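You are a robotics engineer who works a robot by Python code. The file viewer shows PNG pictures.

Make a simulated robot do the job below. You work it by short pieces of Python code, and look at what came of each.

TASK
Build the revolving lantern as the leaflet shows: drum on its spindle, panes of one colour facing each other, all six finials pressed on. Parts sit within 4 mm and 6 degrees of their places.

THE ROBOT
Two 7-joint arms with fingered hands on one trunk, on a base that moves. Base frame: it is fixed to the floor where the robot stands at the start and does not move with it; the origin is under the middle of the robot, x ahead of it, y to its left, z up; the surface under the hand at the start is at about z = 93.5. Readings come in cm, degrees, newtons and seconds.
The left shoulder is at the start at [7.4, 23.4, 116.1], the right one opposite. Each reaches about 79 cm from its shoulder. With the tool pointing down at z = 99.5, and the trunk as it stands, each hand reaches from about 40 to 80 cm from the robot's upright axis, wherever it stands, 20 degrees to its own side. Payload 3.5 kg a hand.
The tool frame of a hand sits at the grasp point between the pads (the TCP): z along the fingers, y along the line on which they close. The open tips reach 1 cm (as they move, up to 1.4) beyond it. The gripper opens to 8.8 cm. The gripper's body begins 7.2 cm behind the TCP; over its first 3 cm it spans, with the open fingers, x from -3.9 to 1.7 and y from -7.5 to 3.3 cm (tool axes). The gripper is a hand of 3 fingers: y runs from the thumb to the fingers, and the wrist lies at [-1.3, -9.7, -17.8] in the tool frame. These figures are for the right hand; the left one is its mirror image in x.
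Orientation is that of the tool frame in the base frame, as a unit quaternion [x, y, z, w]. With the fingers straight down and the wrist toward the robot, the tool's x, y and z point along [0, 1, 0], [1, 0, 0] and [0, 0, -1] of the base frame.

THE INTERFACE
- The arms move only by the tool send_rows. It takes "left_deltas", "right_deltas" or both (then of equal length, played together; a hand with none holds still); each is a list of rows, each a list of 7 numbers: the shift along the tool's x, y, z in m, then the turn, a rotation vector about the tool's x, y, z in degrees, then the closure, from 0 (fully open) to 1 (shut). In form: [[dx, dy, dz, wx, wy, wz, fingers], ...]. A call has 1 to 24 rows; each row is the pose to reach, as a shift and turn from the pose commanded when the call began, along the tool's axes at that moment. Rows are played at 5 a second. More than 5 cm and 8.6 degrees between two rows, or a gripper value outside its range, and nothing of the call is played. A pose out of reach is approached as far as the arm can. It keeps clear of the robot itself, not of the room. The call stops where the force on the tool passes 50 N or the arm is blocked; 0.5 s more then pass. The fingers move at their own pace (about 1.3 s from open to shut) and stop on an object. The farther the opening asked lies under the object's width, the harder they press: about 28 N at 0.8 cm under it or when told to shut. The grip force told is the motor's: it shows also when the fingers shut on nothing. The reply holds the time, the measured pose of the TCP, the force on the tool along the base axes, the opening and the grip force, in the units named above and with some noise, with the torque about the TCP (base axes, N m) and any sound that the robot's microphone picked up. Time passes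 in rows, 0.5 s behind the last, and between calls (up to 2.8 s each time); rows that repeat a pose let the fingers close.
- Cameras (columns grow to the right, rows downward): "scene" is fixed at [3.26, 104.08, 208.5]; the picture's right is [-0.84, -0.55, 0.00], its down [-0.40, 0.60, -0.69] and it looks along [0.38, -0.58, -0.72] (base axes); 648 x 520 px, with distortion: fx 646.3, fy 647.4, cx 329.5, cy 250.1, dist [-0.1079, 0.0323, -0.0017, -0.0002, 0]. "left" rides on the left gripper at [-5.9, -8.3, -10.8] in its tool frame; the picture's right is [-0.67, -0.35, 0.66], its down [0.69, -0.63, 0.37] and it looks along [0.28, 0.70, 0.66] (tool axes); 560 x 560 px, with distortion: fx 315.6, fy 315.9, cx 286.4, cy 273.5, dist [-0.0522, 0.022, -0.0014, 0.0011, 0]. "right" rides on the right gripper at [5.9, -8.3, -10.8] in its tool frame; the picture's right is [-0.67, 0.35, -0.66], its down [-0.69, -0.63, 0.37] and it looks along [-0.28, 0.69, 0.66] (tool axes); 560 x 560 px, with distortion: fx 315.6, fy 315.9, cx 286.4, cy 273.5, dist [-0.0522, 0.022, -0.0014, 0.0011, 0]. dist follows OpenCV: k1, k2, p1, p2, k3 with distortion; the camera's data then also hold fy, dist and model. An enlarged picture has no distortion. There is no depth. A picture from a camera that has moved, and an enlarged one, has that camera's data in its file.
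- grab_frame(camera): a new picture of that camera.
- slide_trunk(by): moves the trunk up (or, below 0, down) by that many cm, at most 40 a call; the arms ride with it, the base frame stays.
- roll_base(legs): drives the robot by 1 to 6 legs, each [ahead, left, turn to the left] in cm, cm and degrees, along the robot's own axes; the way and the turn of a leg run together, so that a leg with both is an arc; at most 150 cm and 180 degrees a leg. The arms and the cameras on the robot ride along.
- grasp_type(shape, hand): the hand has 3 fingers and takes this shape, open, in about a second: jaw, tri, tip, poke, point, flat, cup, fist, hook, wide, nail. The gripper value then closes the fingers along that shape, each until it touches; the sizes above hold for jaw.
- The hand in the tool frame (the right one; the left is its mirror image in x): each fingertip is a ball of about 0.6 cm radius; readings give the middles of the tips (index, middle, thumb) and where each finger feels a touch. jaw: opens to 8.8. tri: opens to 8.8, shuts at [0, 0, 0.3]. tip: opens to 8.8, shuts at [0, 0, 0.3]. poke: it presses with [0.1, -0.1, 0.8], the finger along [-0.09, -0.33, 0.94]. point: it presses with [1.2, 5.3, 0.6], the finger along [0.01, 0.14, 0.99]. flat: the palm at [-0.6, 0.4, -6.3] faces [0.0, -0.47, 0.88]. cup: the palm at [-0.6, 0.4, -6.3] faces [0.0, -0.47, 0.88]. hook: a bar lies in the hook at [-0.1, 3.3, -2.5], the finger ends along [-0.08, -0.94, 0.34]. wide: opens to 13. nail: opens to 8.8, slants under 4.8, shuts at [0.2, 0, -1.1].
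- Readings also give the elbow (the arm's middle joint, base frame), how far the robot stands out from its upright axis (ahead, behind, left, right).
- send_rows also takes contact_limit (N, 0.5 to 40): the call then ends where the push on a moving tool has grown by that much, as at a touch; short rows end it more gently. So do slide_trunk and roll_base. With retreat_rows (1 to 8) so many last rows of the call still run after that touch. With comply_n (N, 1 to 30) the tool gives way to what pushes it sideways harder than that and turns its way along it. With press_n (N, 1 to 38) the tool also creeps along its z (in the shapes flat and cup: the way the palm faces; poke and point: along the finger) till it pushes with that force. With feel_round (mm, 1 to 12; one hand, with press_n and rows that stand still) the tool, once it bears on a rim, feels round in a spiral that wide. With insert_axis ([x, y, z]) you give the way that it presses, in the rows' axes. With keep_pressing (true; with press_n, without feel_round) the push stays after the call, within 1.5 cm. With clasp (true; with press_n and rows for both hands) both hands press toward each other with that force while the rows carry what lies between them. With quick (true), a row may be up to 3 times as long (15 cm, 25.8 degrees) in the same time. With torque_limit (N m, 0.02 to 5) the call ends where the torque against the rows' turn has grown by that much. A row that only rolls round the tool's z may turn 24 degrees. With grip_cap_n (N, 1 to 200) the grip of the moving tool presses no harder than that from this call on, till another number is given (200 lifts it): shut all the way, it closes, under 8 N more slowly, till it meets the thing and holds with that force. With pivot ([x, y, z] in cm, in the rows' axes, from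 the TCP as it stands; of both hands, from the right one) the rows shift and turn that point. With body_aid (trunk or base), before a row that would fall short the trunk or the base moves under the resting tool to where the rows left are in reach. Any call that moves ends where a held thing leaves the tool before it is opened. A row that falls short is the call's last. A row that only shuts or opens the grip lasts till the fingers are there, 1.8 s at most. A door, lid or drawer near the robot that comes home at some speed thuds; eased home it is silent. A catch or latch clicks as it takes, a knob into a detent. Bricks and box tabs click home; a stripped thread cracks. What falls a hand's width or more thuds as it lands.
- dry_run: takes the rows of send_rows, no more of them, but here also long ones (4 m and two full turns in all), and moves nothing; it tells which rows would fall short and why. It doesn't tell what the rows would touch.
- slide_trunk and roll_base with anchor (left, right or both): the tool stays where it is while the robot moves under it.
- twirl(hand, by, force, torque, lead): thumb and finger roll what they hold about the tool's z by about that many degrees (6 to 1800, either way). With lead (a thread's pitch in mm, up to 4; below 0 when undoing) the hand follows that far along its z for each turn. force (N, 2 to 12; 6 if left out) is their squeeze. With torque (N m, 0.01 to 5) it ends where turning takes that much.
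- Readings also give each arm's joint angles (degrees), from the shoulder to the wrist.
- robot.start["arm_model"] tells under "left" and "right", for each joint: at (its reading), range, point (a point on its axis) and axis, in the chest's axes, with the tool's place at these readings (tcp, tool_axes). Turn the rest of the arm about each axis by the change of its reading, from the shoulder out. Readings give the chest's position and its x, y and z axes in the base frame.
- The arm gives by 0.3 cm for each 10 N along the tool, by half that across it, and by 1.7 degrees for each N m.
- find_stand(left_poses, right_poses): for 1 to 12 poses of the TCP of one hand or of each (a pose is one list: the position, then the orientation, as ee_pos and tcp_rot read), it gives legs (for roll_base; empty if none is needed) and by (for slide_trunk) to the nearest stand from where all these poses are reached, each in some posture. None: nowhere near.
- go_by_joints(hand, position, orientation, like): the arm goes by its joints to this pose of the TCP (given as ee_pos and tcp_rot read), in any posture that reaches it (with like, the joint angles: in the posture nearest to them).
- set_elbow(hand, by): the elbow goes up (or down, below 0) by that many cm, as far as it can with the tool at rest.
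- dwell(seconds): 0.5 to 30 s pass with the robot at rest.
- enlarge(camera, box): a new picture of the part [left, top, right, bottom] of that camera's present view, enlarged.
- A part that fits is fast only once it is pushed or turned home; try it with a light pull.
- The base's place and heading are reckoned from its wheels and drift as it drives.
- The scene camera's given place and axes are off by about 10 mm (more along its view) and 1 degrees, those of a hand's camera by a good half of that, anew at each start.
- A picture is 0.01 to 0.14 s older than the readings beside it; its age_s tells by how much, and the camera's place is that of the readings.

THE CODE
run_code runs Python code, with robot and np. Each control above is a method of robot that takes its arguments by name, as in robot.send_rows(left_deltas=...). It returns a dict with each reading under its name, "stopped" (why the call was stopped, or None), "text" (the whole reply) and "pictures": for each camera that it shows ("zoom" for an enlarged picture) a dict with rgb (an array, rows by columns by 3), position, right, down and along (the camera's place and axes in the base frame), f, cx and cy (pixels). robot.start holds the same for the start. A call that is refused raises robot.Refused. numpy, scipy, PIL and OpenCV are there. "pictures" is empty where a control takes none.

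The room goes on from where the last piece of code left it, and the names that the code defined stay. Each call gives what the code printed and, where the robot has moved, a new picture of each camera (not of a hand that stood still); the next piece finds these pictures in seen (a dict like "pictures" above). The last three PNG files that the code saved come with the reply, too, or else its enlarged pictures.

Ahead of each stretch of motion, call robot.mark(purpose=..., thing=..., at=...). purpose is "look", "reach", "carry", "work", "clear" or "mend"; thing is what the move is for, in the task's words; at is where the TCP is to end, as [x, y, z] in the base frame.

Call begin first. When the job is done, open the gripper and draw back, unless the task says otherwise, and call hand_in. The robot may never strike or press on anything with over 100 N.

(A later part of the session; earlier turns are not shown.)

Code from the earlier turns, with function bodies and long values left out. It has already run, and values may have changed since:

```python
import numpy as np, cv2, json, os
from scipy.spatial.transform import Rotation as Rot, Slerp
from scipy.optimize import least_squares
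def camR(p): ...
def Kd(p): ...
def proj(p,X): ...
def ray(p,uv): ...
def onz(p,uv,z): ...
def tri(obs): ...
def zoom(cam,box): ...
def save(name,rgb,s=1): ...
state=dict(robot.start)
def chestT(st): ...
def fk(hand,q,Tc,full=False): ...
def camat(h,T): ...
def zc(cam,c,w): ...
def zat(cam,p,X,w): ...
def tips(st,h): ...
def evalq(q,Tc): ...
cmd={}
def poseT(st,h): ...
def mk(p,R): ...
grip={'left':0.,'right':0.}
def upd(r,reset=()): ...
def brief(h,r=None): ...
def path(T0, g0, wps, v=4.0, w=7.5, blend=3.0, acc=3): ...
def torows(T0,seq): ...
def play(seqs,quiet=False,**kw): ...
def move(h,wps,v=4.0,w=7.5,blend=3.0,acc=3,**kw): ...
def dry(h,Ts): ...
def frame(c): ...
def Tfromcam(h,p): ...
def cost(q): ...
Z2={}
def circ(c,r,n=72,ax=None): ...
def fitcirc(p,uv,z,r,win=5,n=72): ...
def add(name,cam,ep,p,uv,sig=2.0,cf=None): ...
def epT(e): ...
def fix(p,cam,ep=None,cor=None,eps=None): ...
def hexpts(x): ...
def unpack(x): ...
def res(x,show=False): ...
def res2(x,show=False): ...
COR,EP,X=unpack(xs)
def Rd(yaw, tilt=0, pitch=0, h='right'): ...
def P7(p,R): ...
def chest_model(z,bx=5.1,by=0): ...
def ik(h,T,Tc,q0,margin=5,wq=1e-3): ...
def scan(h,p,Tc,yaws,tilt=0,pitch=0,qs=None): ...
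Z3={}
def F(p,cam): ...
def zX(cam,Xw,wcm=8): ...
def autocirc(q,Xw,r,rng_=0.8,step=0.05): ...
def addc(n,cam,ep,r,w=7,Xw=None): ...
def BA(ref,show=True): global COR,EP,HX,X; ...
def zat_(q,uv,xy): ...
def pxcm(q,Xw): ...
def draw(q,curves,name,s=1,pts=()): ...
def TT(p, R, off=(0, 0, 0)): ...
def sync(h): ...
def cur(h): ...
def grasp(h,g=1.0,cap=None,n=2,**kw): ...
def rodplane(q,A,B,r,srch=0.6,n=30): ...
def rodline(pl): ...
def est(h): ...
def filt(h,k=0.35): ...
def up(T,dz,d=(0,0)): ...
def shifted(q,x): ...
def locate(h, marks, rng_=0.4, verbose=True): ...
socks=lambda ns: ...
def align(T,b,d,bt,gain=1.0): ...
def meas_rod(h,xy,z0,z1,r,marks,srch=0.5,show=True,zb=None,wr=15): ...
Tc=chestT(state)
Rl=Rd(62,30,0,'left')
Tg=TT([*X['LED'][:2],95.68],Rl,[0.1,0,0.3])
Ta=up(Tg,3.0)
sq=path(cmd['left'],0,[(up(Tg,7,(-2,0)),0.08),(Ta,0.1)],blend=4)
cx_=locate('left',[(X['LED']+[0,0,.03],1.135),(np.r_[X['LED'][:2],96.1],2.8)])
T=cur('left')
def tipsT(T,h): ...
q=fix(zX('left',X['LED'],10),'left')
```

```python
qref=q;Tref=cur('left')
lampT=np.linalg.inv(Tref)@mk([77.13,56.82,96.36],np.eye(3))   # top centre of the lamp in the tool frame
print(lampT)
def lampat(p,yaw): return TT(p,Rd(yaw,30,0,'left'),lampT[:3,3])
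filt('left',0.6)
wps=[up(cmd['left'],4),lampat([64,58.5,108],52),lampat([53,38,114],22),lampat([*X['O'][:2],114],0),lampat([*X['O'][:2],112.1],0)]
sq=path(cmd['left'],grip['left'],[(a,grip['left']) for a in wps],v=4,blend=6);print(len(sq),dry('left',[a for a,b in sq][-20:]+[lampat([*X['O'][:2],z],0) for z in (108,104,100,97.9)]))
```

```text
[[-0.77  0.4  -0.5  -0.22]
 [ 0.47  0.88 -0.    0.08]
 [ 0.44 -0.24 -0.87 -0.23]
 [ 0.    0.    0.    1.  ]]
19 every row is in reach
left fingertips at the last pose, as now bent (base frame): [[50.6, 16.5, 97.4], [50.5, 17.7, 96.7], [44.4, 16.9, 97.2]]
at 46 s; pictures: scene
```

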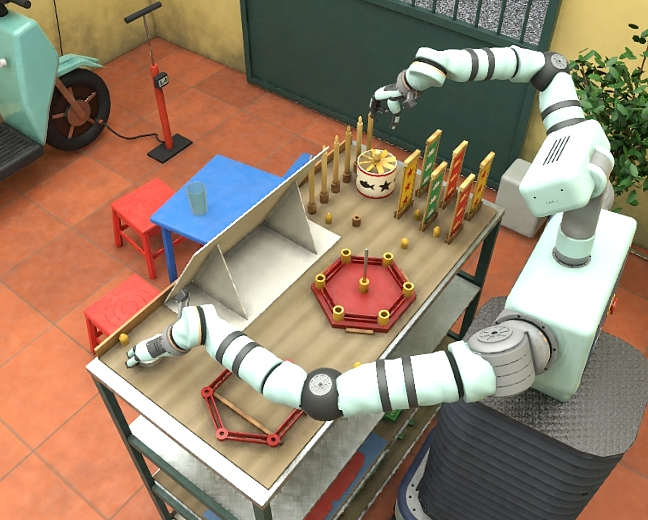

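```python
robot.mark(purpose='carry',thing='lamp ring',at=lampat([*X['O'][:2],97.9],0)[:3,3].tolist())
r=play({'left':sq});print(state['left_fingertips'],state['left_touch'],state['left_elbow'])
cx_=locate('left',socks('ABCDEF'))
T=cur('left');T[:3,3]+=cx_[:3];c=(T@lampT)[:3,3];print('lamp',c,(T@lampT)[:3,2]*57.3)
q=shifted(fix(zX('left',c,10),'left'),cx_)
print(autocirc(q,c,1.135,0.4),proj(q,c))
draw(q,[circ(c,1.135),circ(c-[0,0,1.85],1.135),circ(c-[0,0,.25],2.8)],'a.png',1,[X['tip']]);
```

```text
left t 50.1 pos [47.3, 16.91, 111.67] err [-0.03 -0.3  -0.12] 0.52 F [-0.2, 0.2, -0.7] M [0.02, -0.04, -0.01] open 4.79 gf 13.3 q [81.5, 62.0, -51.2, 134.1, 90.1, -89.6, 128.8] stop None
[[-0.53, 3.09, 0.32], [0.94, 3.1, 0.31], [0.1, -3.05, 0.19]] [[-0.54, 2.73, 0.29], [0.76, 2.65, 0.36], [0.11, -2.6, 0.31]] [34.44, 54.86, 121.11]
locate left 4 [ 0.06 -0.25  0.02 -0.03 -0.08 -0.16] res 1.3
lamp [ 47.3   16.65 111.96] [-0.02 -0.47 57.3 ]
(array([268.21, 287.03]), np.float64(1.1351091289102455), 0.2541518611913441) [[267.45 287.  ]]
at 50 s; pictures: scene, left, a.png
```

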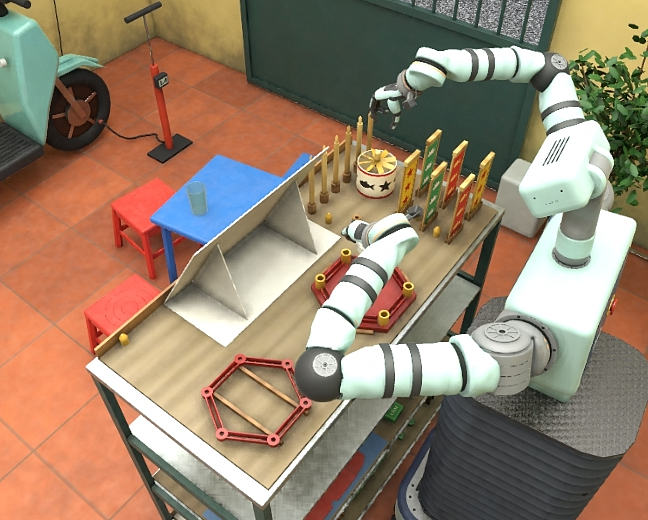

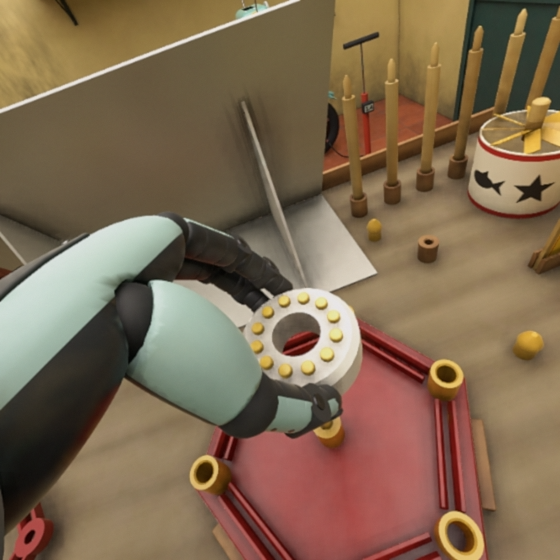

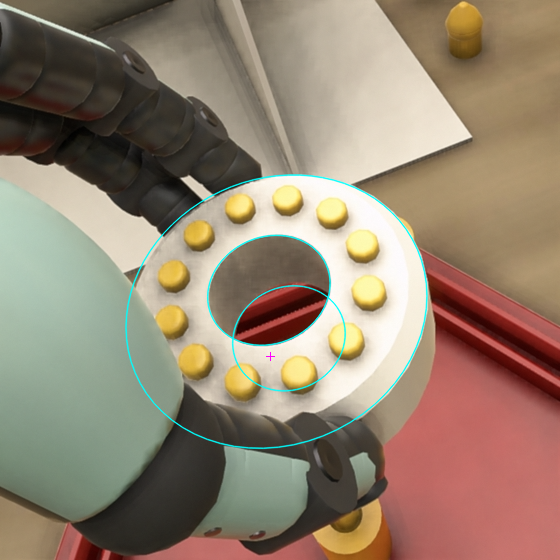

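```python
dl=(T@lampT)[:3,2]
T1=align(cmd['left'],c,dl,[*X['O'][:2],111.8]);T2=up(T1,101.45-111.8)
r=move('left',[T1,T2],v=1.6,blend=0.2,acc=2,contact_limit=4)
def lampnow():
    cx_=locate('left',socks('ABCDEF'))
    T=cur('left');c=(T@lampT)[:3,3];q0=fix(zX('left',c,7),'left');uv,rr,rs=autocirc(q0,c,1.135,0.4);c=onz(q0,[uv],c[2])[0]
    q=shifted(q0,cx_);cam=q0['position'];c=q['position']+Rot.from_rotvec(np.radians(cx_[3:])).apply(c-cam)
    print('lamp',c,'off',c[:2]-X['O'][:2],'lean',(T@lampT)[:3,2][:2]*57.3,rr,rs)
    draw(q,[circ(c,1.135),circ(c-[0,0,1.85],1.135),circ(X['O'],1.1),circ([*X['O'][:2],102],.4),circ([*X['O'][:2],105],.4)],'a.png',2);return c,q
c,q=lampnow()
```

```text
left t 54.7 pos [47.45, 17.55, 101.2] err [ 0.01 -0.14 -0.07] 0.38 F [0.8, 0.1, -0.6] M [-0.03, 0.02, 0.0] open 4.79 gf 13.3 q [62.7, 57.9, -55.3, 135.1, 67.0, -83.5, 125.3] stop None
locate left 3 [ 0.12 -0.34  0.03 -0.06 -0.03 -0.04] res 0.1
lamp [ 47.43  17.12 101.42] off [ 0.02 -0.01] lean [0.04 0.04] 1.1260566717040705 0.6587374814879724
at 55 s; pictures: scene, left, a.png
```

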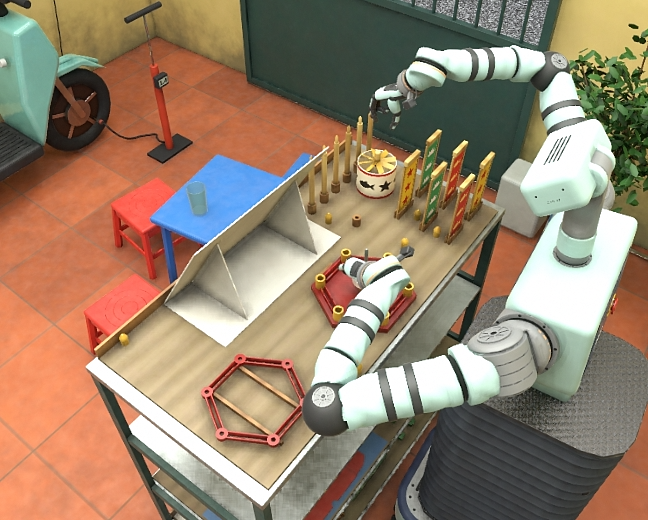

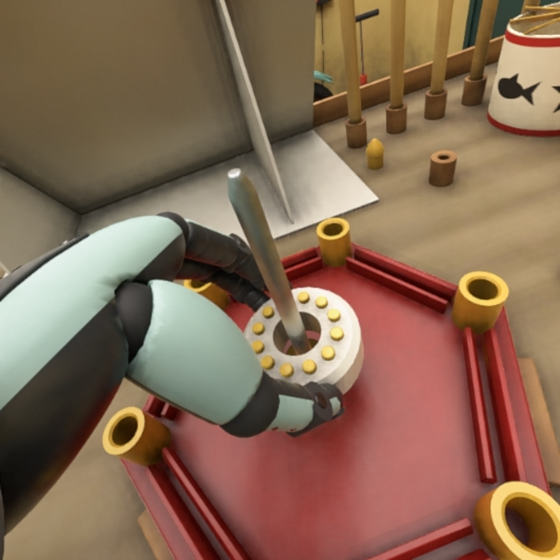

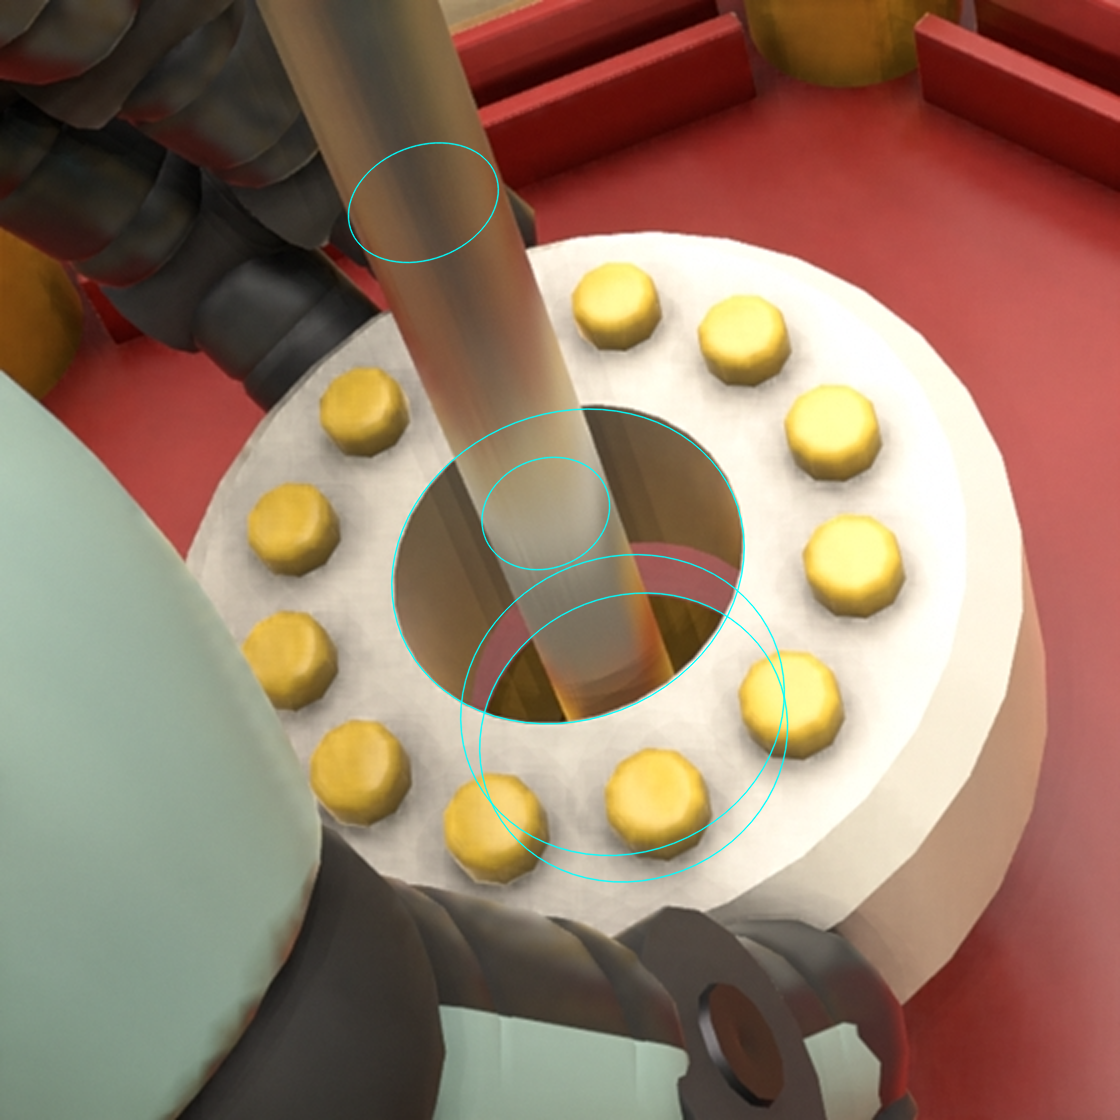

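```python
def fitarc(q,uvs,z,r,c0):
    Pw=onz(q,uvs,z);return least_squares(lambda x:np.linalg.norm(Pw[:,:2]-x,axis=1)-r,c0[:2])
u=np.array([[472,690],[480,655],[500,625],[520,606],[632,543],[660,543],[700,551],[738,572]])/2-.25
for h_ in [1.7,1.85]:
    o=fitarc(q,u,c[2]-h_,1.135,c);print(h_,o.x-c[:2],o.fun)
cr=np.array([77.13,56.82,96.36])
im=draw(qref,[circ(cr,1.135),circ(cr-[0,0,1.85],1.135),circ(cr-[0,0,.26],2.8),circ(cr-[0,0,1.85],2.8)],None,2)
im2=draw(q,[circ(c-[0,0,.26],2.8),circ(c-[0,0,1.85],2.8)],None,2)
save('a.png',np.hstack([im[300:900,300:950],im2[500:1100,470:1120]]))
```

```text
1.7 [-0.07 -0.11] [ 0.02  0.02 -0.01 -0.04  0.02  0.01  0.01 -0.01]
1.85 [ 0.03 -0.12] [ 0.02  0.02 -0.01 -0.05  0.02  0.01  0.01 -0.01]
at 55 s; pictures: a.png
```

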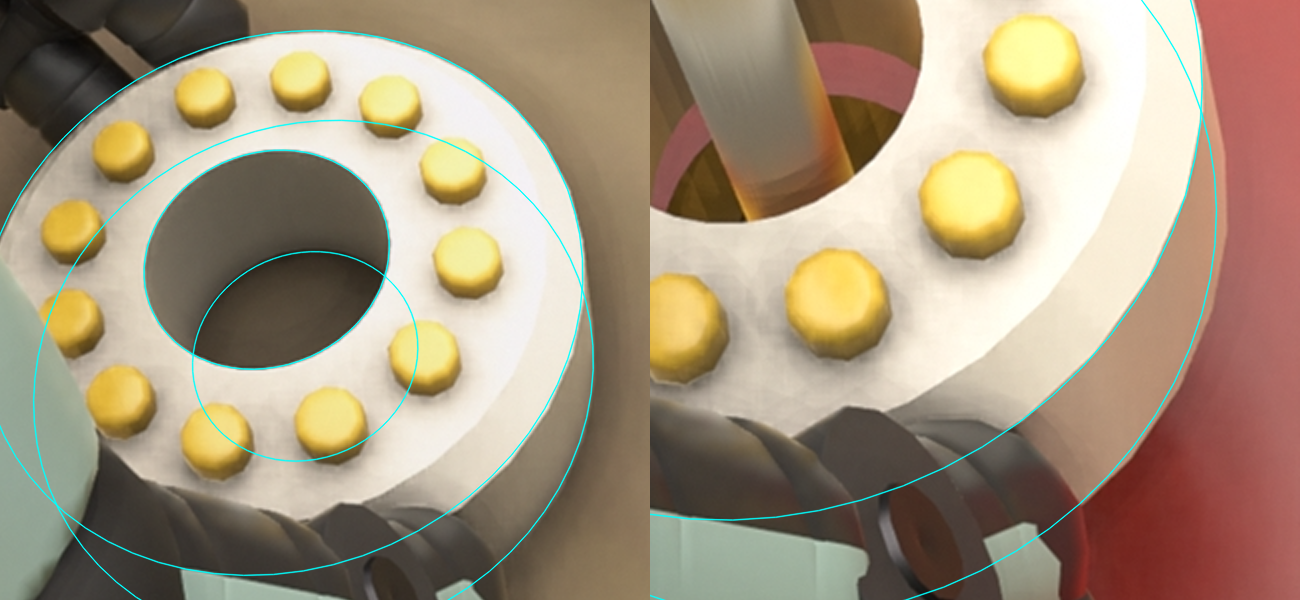

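```python
b=c+[0.02,-0.11,-1.85];dl=c-b
T1=align(cmd['left'],b,dl,[*X['O'][:2],99.45])
robot.mark(purpose='work',thing='lamp ring',at=up(T1,-3.35)[:3,3].tolist())
seq=path(cmd['left'],grip['left'],[(T1,grip['left'])],w=1.5,acc=2)+[(up(T1,-z),grip['left']) for z in np.r_[0.15,0.3,0.45,0.6,np.arange(0.9,3.8,0.35)]]
r=play({'left':seq},contact_limit=3.5);print(T1[:3,3],r['text'].split('\n')[0],state['left_touch'])
c,q=lampnow()
```

```text
left t 58.9 pos [47.53, 17.54, 97.63] err [0. 0. 0.] 0.0 F [-1.4, -0.7, 1.2] M [-0.04, -0.02, -0.03] open 4.73 gf 13.3 q [60.7, 55.2, -58.9, 133.0, 62.9, -85.0, 124.3] stop stopped in row 17 (left hand): the force on the tool changed by as much as was asked; the commanded pose now lies on the row's line, as far along as the tool got
[ 47.42  17.71 101.19] time: 58.9 [[-0.49, 2.86, 0.29], [0.89, 2.73, 0.41], [-0.03, -2.69, 0.32]]
locate left 2 [ 0.05 -0.32  0.05 -0.04 -0.05 -0.07] res 0.2
lamp [47.47 17.13 97.99] off [0.06 0.  ] lean [ 0.46 -3.43] 1.1348612228591484 0.3445348341946463
at 59 s; pictures: scene, left, a.png
```

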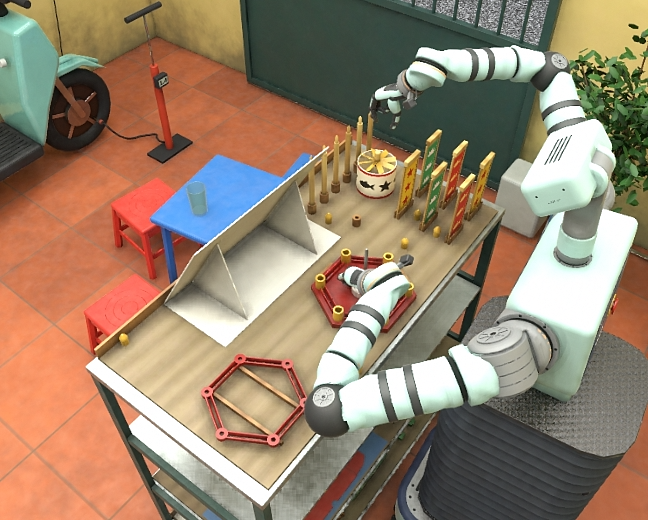

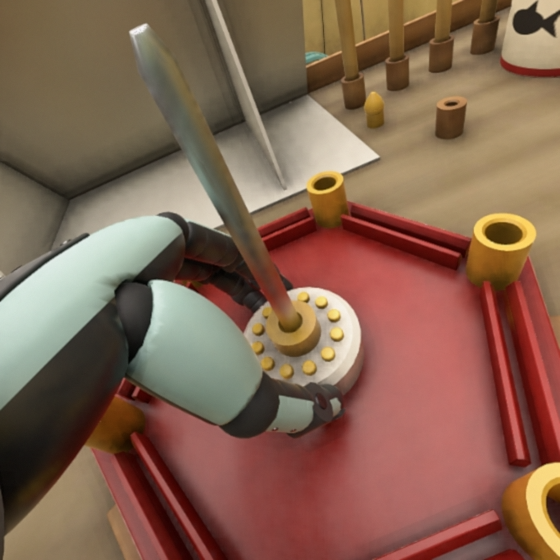

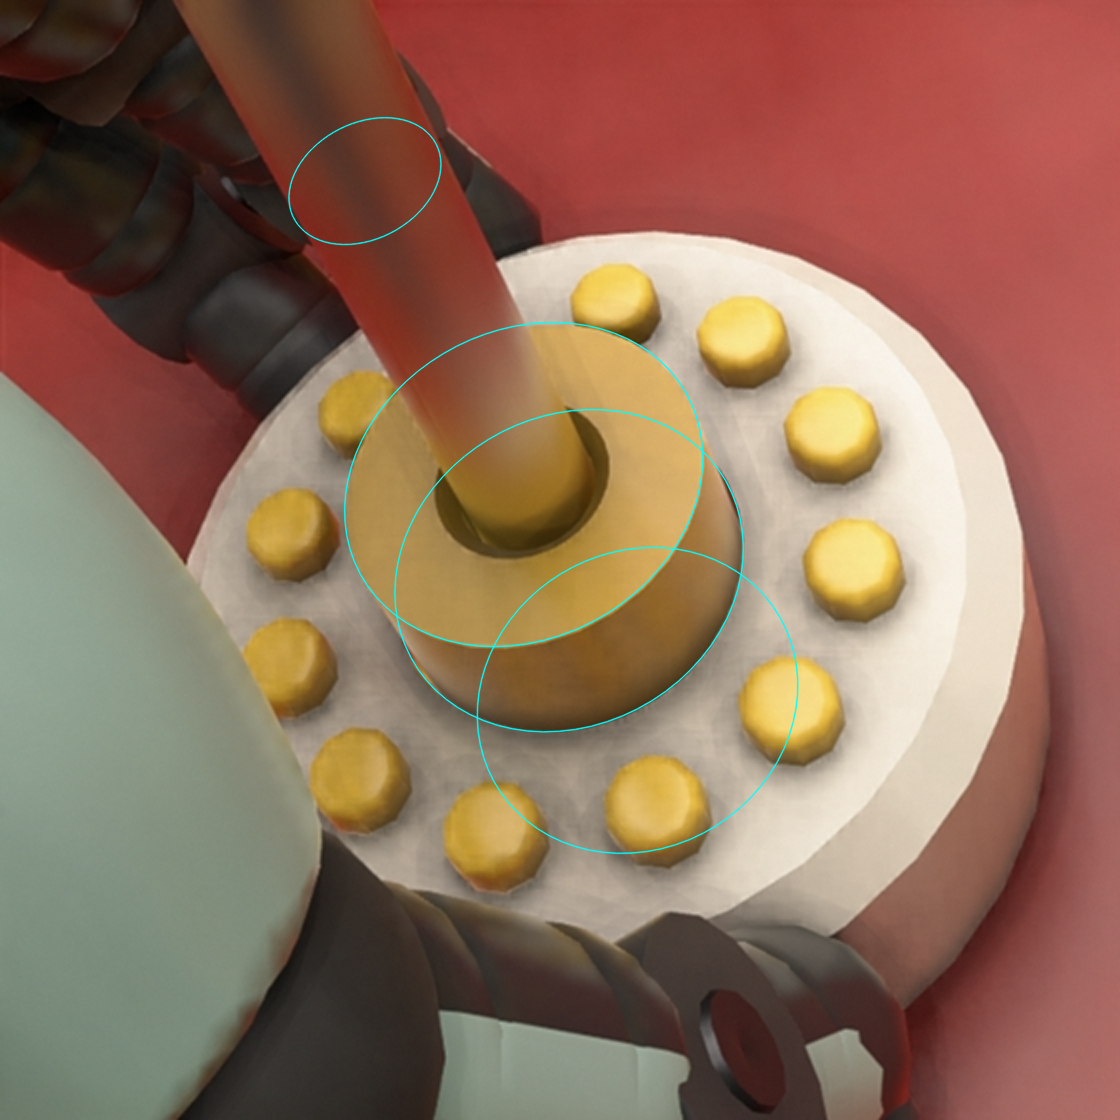

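```python
T0=cmd['left'].copy()
Tw=mk([47,53,112],Rd(-35,0,0,'left'))
seq=[(T0,0.2),(T0,0.18)]+path(T0,0.18,[(up(T0,5,(0,1.5)),0.18),(up(T0,15,(0,8)),0.2),(Tw,0.55)],v=4,blend=5)
t=dry('left',[a for a,b in seq]);print(len(seq),t)
if 'every row' in t:
    robot.mark(purpose='clear',thing='lamp ring',at=Tw[:3,3].tolist())
    r=play({'left':seq})
    Z6={'s':zX('scene',[*X['O'][:2],101],24)}
    cx_=locate('right',[(X['sh'],1.1)]);q=shifted(fix(zX('right',X['dr']-[0,0,4],17),'right'),cx_)
    print(autocirc(q,np.r_[X['dr'][:2],102.9],5.2,0.4),proj(q,np.r_[X['dr'][:2],102.9]))
    draw(q,[circ([*X['dr'][:2],102.9],5.2),circ([*X['dr'][:2],94.5],5.2),circ([*X['dr'][:2],105.9],.8)],'a.png');save('s.png',Z6['s']['rgb'])
```

```text
16 every row is in reach
left fingertips at the last pose, as now bent (base frame): [[49.2, 50.9, 111.5], [49.9, 52.1, 111.5], [44.4, 54.8, 111.5]]
left t 63.5 pos [47.1, 53.16, 112.0] err [0.1  0.16 0.  ] 0.26 F [-0.1, -0.1, -0.2] M [-0.01, 0.03, -0.02] open 4.03 gf 0.1 q [46.6, 116.9, -39.7, 107.9, 147.6, -60.7, -12.7] stop None
locate right 1 [-0.03  0.05 -0.    0.05  0.03  0.01] res 0.1
(array([302.64, 269.88]), np.float64(5.186041927528691), 0.45253886284492195) [[301.16 270.61]]
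at 64 s; pictures: scene, left, a.png, s.png
```

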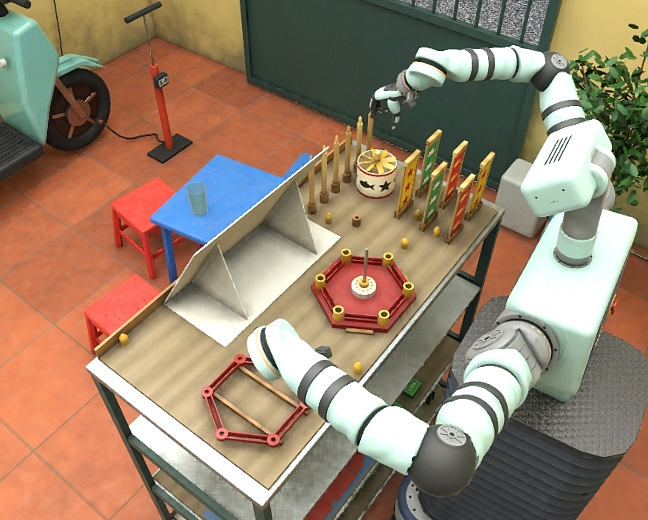

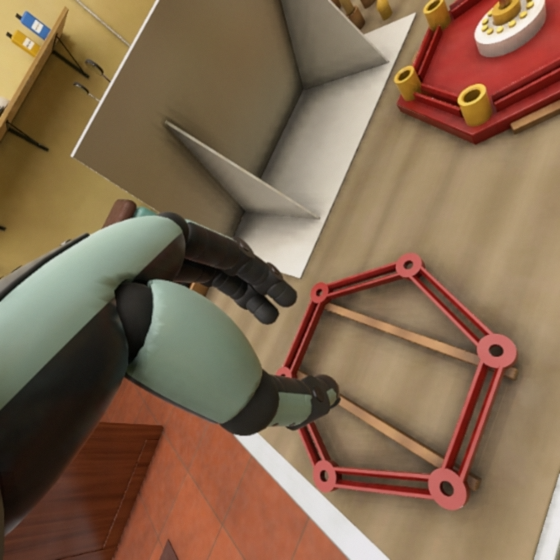

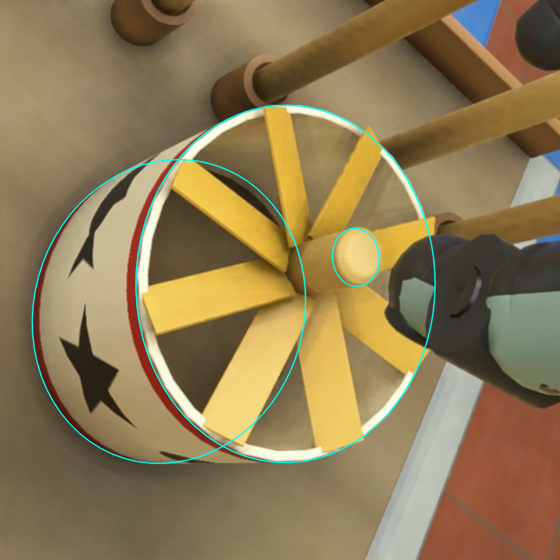

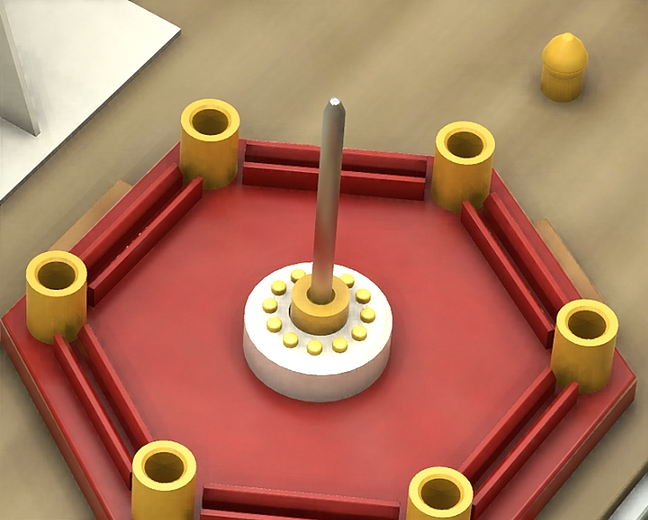

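```python
Z6['sp']=zc('scene',(445,187),135);Z6['rp']=zc('right',(115,500),160)
save('a.png',Z6['sp']['rgb'],2);save('b.png',Z6['rp']['rgb']);save('c.png',Z2['rpanes']['rgb'],2)
```

```text
at 64 s; pictures: a.png, b.png, c.png
```

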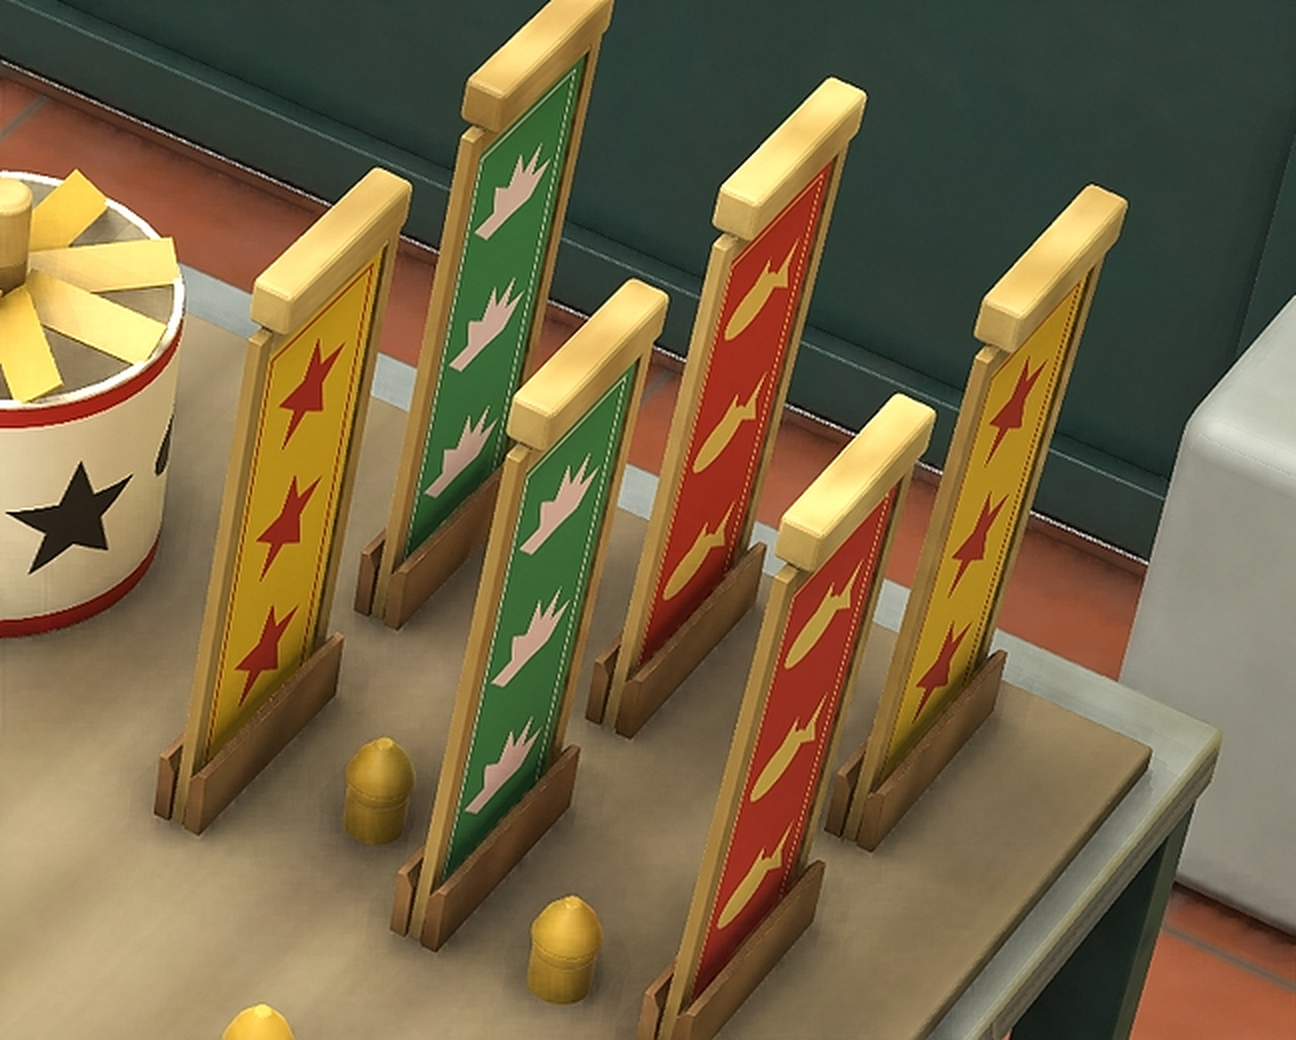

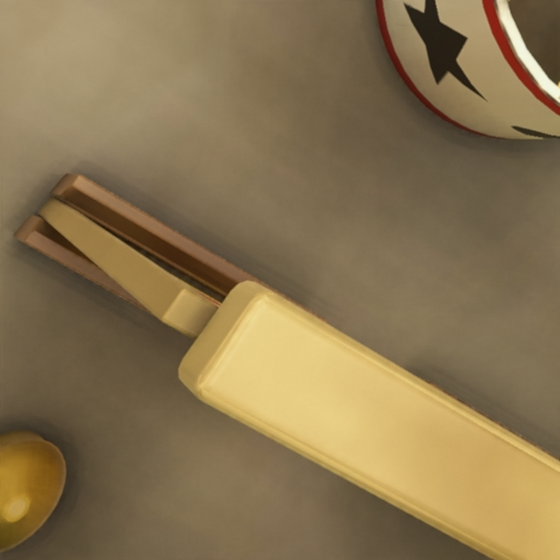

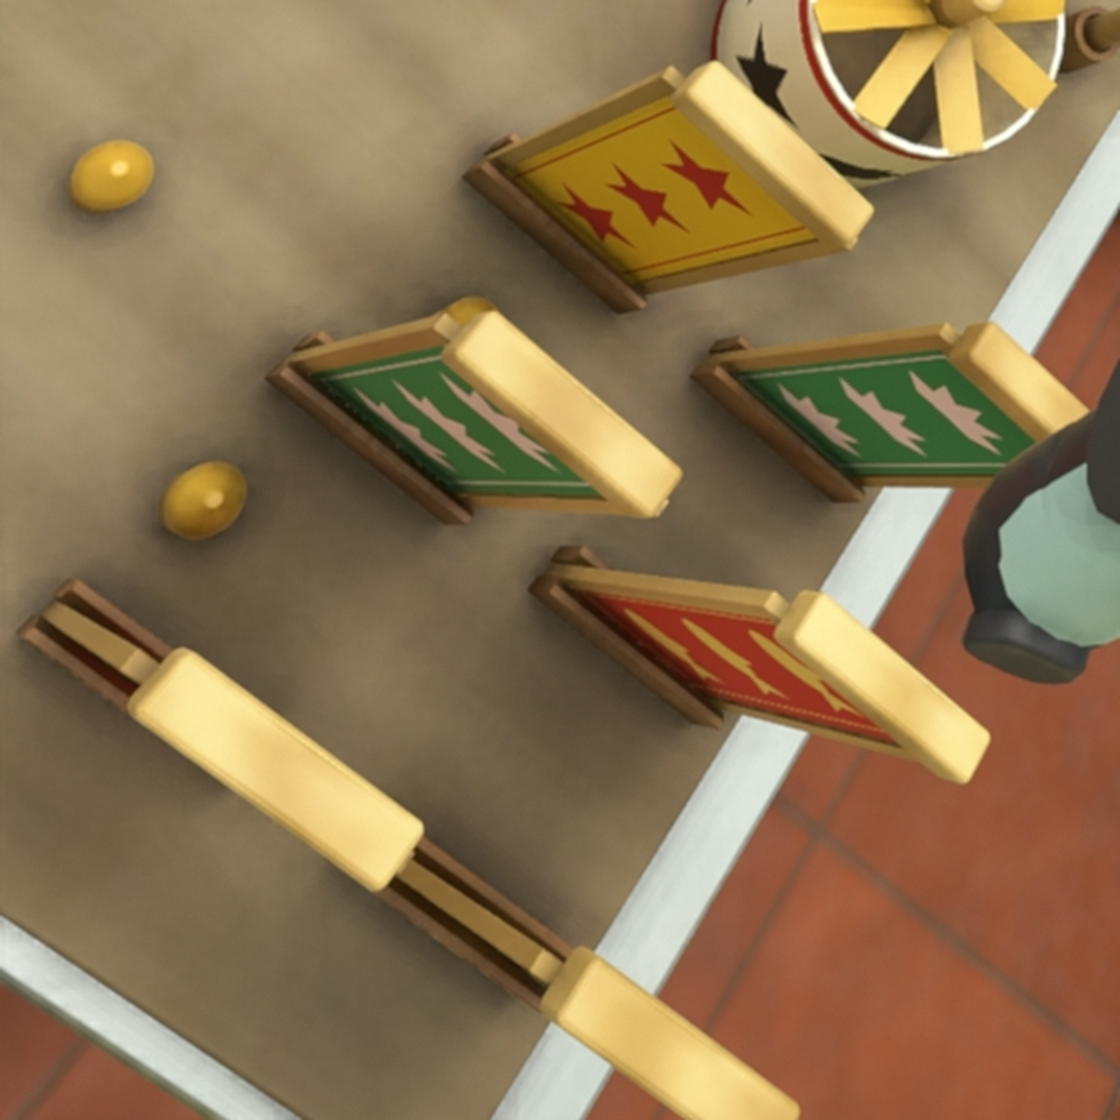

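```python
qs=fix(Z6['sp'],'scene');qr=fix(Z2['rpanes'],'right',2);h2=lambda u:np.array(u)/2-.25
for n,a,b in [('Y1',(333,234),(781,153)),('G1',(591,347),(570,413)),('Rd1',(858,464),(280,766)),('Rd2',(793,141),(890,686)),('f6',(570,900),(214,497))]:
    X[n],e=tri([(qs,h2(a)),(qr,h2(b))]);print(n,X[n],e)
zt=np.mean([X[n][2] for n in ['Y1','G1','Rd1','Rd2']])
X['Y2']=onz(qs,[h2((1054,251))],zt)[0];X['f5']=onz(qs,[h2((385,743))],97.4)[0];print(X['Y2'],X['f5'])
print(onz(qs,h2([(255,283),(378,168),(411,183),(288,302)]),zt-.1))
print('feet',onz(qs,h2([(177,823),(414,937),(377,618),(609,728),(850,841)]),94.5))
X['G2']=X['Y1']+X['Rd2']-X['G1'];print(X['G2'])
```

```text
Y1 [ 52.16 -12.85 112.79] [array([-1.7, -1. ]), array([-1.2,  1.8])]
G1 [ 44.7  -12.27 112.8 ] [array([-2.4, -0.8]), array([-1.4,  2.9])]
Rd1 [ 37.24 -11.62 112.85] [array([-2.7, -0.3]), array([-1.6,  4.2])]
Rd2 [ 43.87 -22.64 112.86] [array([-2.2, -0.4]), array([-0.8,  2.9])]
f6 [41.51 -9.38 97.53] [array([0.5, 0.1]), array([ 0.3, -0.5])]
[ 36.32 -22.13 112.83] [ 48.42 -12.31  97.4 ]
[[ 52.83 -10.06 112.73]
 [ 52.35 -15.97 112.73]
 [ 51.35 -15.87 112.73]
 [ 51.78  -9.83 112.73]]
feet [[ 52.89  -9.33  94.5 ]
 [ 45.45  -8.86  94.5 ]
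 [ 52.09 -19.82  94.5 ]
 [ 44.59 -19.22  94.5 ]
 [ 37.1  -18.65  94.5 ]]
[ 51.33 -23.22 112.86]
at 64 s; pictures: none, as the robot has not moved
```

```python
def setpos(h,p): cmd[h]=cmd[h].copy();cmd[h][:3,3]=p
def relocate(h,marks):
    cx_=locate(h,marks);T=cur(h);p=T[:3,3]+cx_[:3];print('  actual-cmd',p-cmd[h][:3,3],np.degrees(Rot.from_matrix(T[:3,:3]@cmd[h][:3,:3].T).as_rotvec()))
    R=Slerp([0,1],Rot.from_matrix([cmd[h][:3,:3],Rot.from_rotvec(np.radians(cx_[3:])).as_matrix()@T[:3,:3]]))(0.7).as_matrix()
    cmd[h]=mk(p,R);return cx_
relocate('right',[(X['sh'],1.1)])
Rdr=Rd(-20);Tg=TT([63.7,-17.47,104.9],Rdr,[-0.12,0.05,0.3])
robot.mark(purpose='reach',thing='drum',at=Tg[:3,3].tolist())
r=upd(robot.grasp_type(shape='jaw',hand='right'));grip['right']=0
r=move('right',[(up(Tg,10),0.55),(up(Tg,3.2),0.6)],v=3)
cx_=relocate('right',[(X['sh'],1.1),(np.r_[X['dr'][:2],102.9],5.18)])
q=shifted(fix(zX('right',X['dr']-[0,0,1],14),'right'),cx_)
draw(q,[circ([*X['dr'][:2],102.9],5.18),circ([*X['dr'][:2],105.85],.8)]+[circ(t,.55,ax=t-q['position']) for t in tipsT(cmd['right'],'right')],'a.png');
```

```text
locate right 1 [-0.03  0.05 -0.    0.05  0.03  0.01] res 0.1
  actual-cmd [-0.07  0.43 -0.03] [-0.32  0.06  0.14]
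right t 66.5 pos [63.67, -17.61, 108.64] err [-0.02 -0.27  0.24] 0.16 F [0.4, 0.5, 0.2] M [-0.01, 0.02, -0.03] open 3.32 gf 0.1 q [105.6, 73.8, -94.4, 97.2, -129.2, 78.7, -130.5] stop None
locate right 1 [ 0.07  0.2  -0.03  0.06 -0.02  0.03] res 0.1
  actual-cmd [-0.09 -0.01  0.15] [-0.11  0.05 -0.14]
at 67 s; pictures: scene, right, a.png
```

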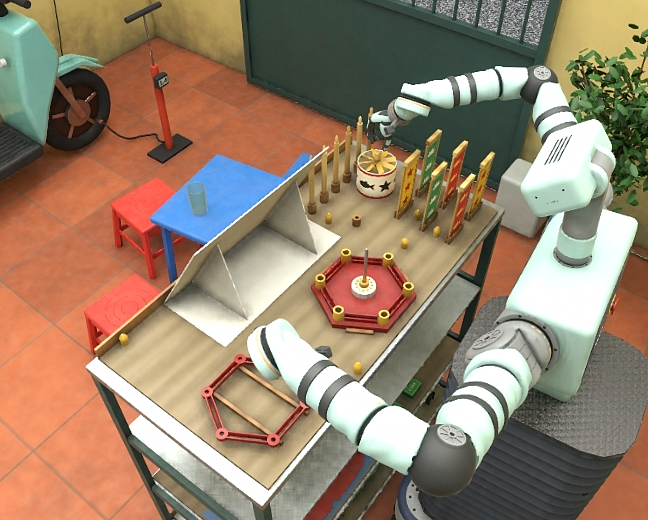

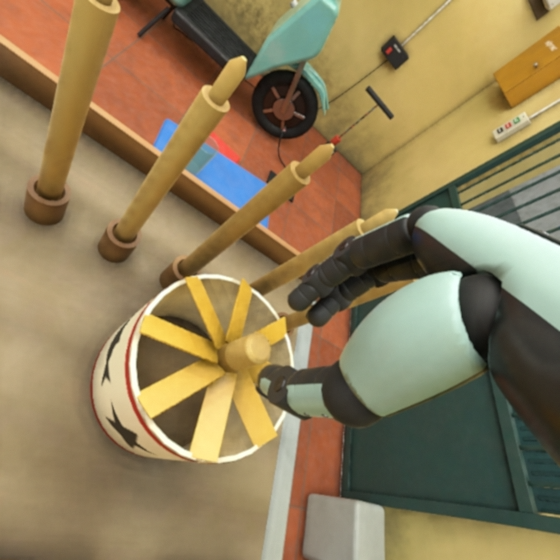

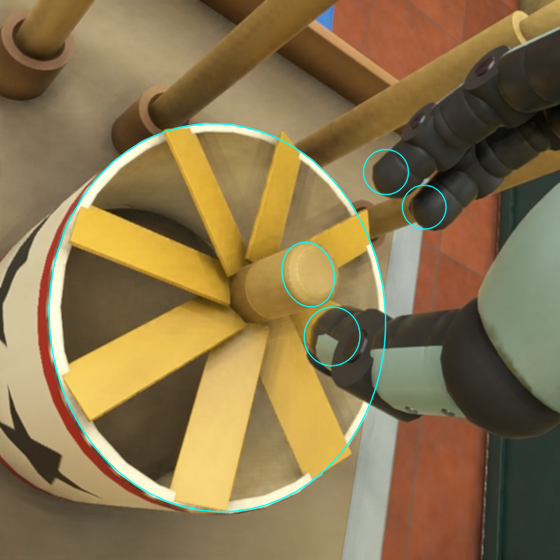

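```python
Tg=TT([63.7,-17.47,104.85],Rdr,[-0.22,0.05,0.3])
r=move('right',[(Tg,0.64)],v=1.4,acc=2,contact_limit=5)
r=grasp('right',0.92,cap=10,n=1)
q=fix(zX('right',X['dr']-[0,0,2],14),'right');save('a.png',q['rgb'])
```

```text
right t 68.3 pos [63.66, -17.51, 105.19] err [-0.07 -0.26  0.04] 0.16 F [1.2, -0.3, 0.2] M [0.01, 0.02, 0.04] open 3.2 gf 0.1 q [101.6, 72.7, -94.9, 97.7, -131.9, 75.4, -126.1] stop None
right t 69.6 pos [63.66, -17.51, 105.22] err [-0.07 -0.26  0.07] 0.16 F [0.2, -0.2, 0.5] M [0.0, 0.01, -0.03] open 1.24 gf 10.4 q [101.7, 72.7, -94.9, 97.7, -131.9, 75.4, -126.1] stop None
[[0.41, 1.12, 0.33], [-0.91, 1.0, 0.22], [-0.02, -1.12, 0.22]] ['right_touch: [[0.41, 0.88, 0.25], [-0.61, 0.67, 0.16], [-0.03, -0.69, 0.2]]']
at 70 s; pictures: scene, right, a.png
```

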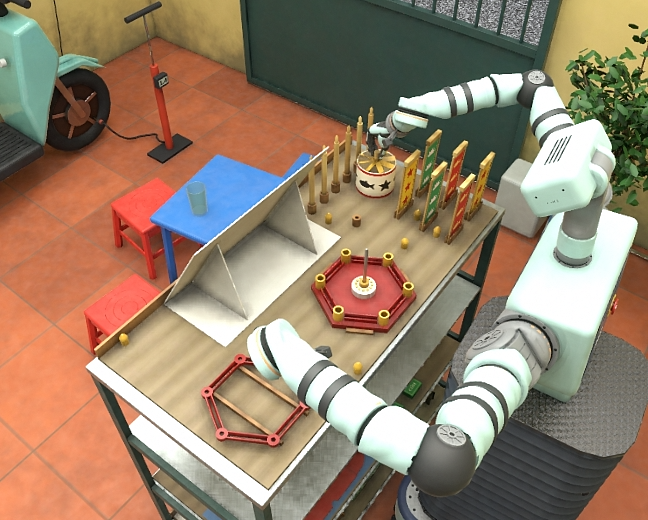

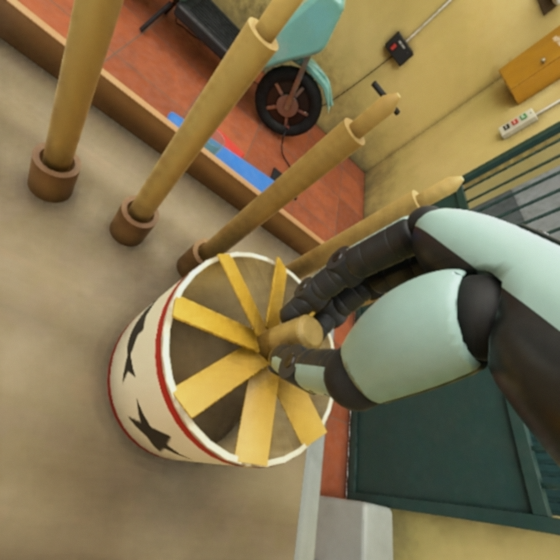

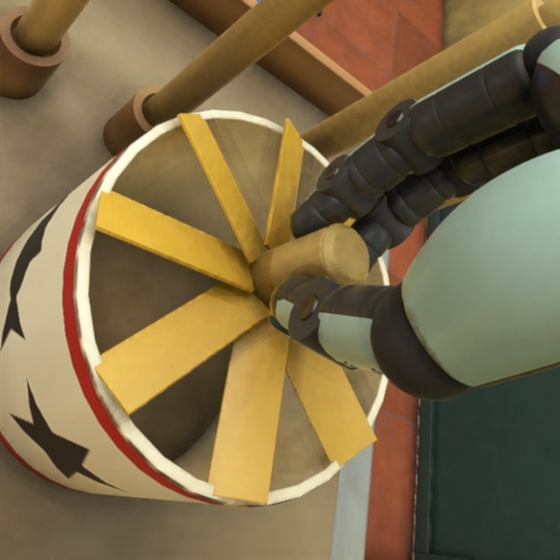

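```python
hubT=np.array([-0.2,0.05,0.3])
def drumat(xy,z,yaw): return TT([*xy,z],Rd(yaw),hubT)
wps=[up(cmd['right'],12,(-0.3,0.3)),drumat([62.5,-14],122,-15),drumat([60,-4],122.5,-3),drumat(X['O'][:2],122.5,20),drumat(X['O'][:2],113.4,20)]
sq=path(cmd['right'],grip['right'],[(a,grip['right']) for a in wps],v=3.4,blend=3);t=dry('right',[a for a,b in sq][-24:]);print(len(sq),t)
if 'every row' in t:
    robot.mark(purpose='carry',thing='drum',at=drumat(X['O'][:2],110,20)[:3,3].tolist())
    r=play({'right':sq});print(state['right_fingertips'],state['right_touch'])
    cx_=relocate('right',socks('ABCDEF'))
    c0=np.r_[X['O'][:2],111.45]
    qr=shifted(fix(zX('right',c0-[0,0,2],17),'right'),cx_);qs=fix(zX('scene',c0-[0,0,3],20),'scene')
    cs=[circ(c0,5.18),circ(c0-[0,0,8.4],5.15),circ(c0+[0,0,2.95],.8)]
    draw(qr,cs,'r.png');draw(qs,cs,'s.png');
```

```text
21 every row is in reach
right fingertips at the last pose, as now bent (base frame): [[48.2, 18.0, 113.3], [48.5, 16.6, 113.4], [46.3, 16.7, 113.4]]
right t 74.3 pos [47.14, 16.88, 113.49] err [-0.16 -0.42 -0.21] 0.4 F [0.4, 0.6, -1.2] M [-0.01, 0.01, -0.01] open 1.11 gf 6.8 q [121.0, 41.8, -83.1, 112.7, -124.9, 84.8, -122.1] stop None
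[[0.53, 1.06, 0.24], [-0.89, 1.09, 0.31], [-0.02, -1.12, 0.22]] [[0.32, 0.8, 0.3], [-0.58, 0.66, 0.32], [-0.12, -0.68, 0.16]]
locate right 2 [-0.2   0.01  0.07 -0.02  0.06  0.04] res 0.2
  actual-cmd [-0.23 -0.33 -0.25] [-0.25 -0.22  0.17]
at 74 s; pictures: scene, right, r.png, s.png
```

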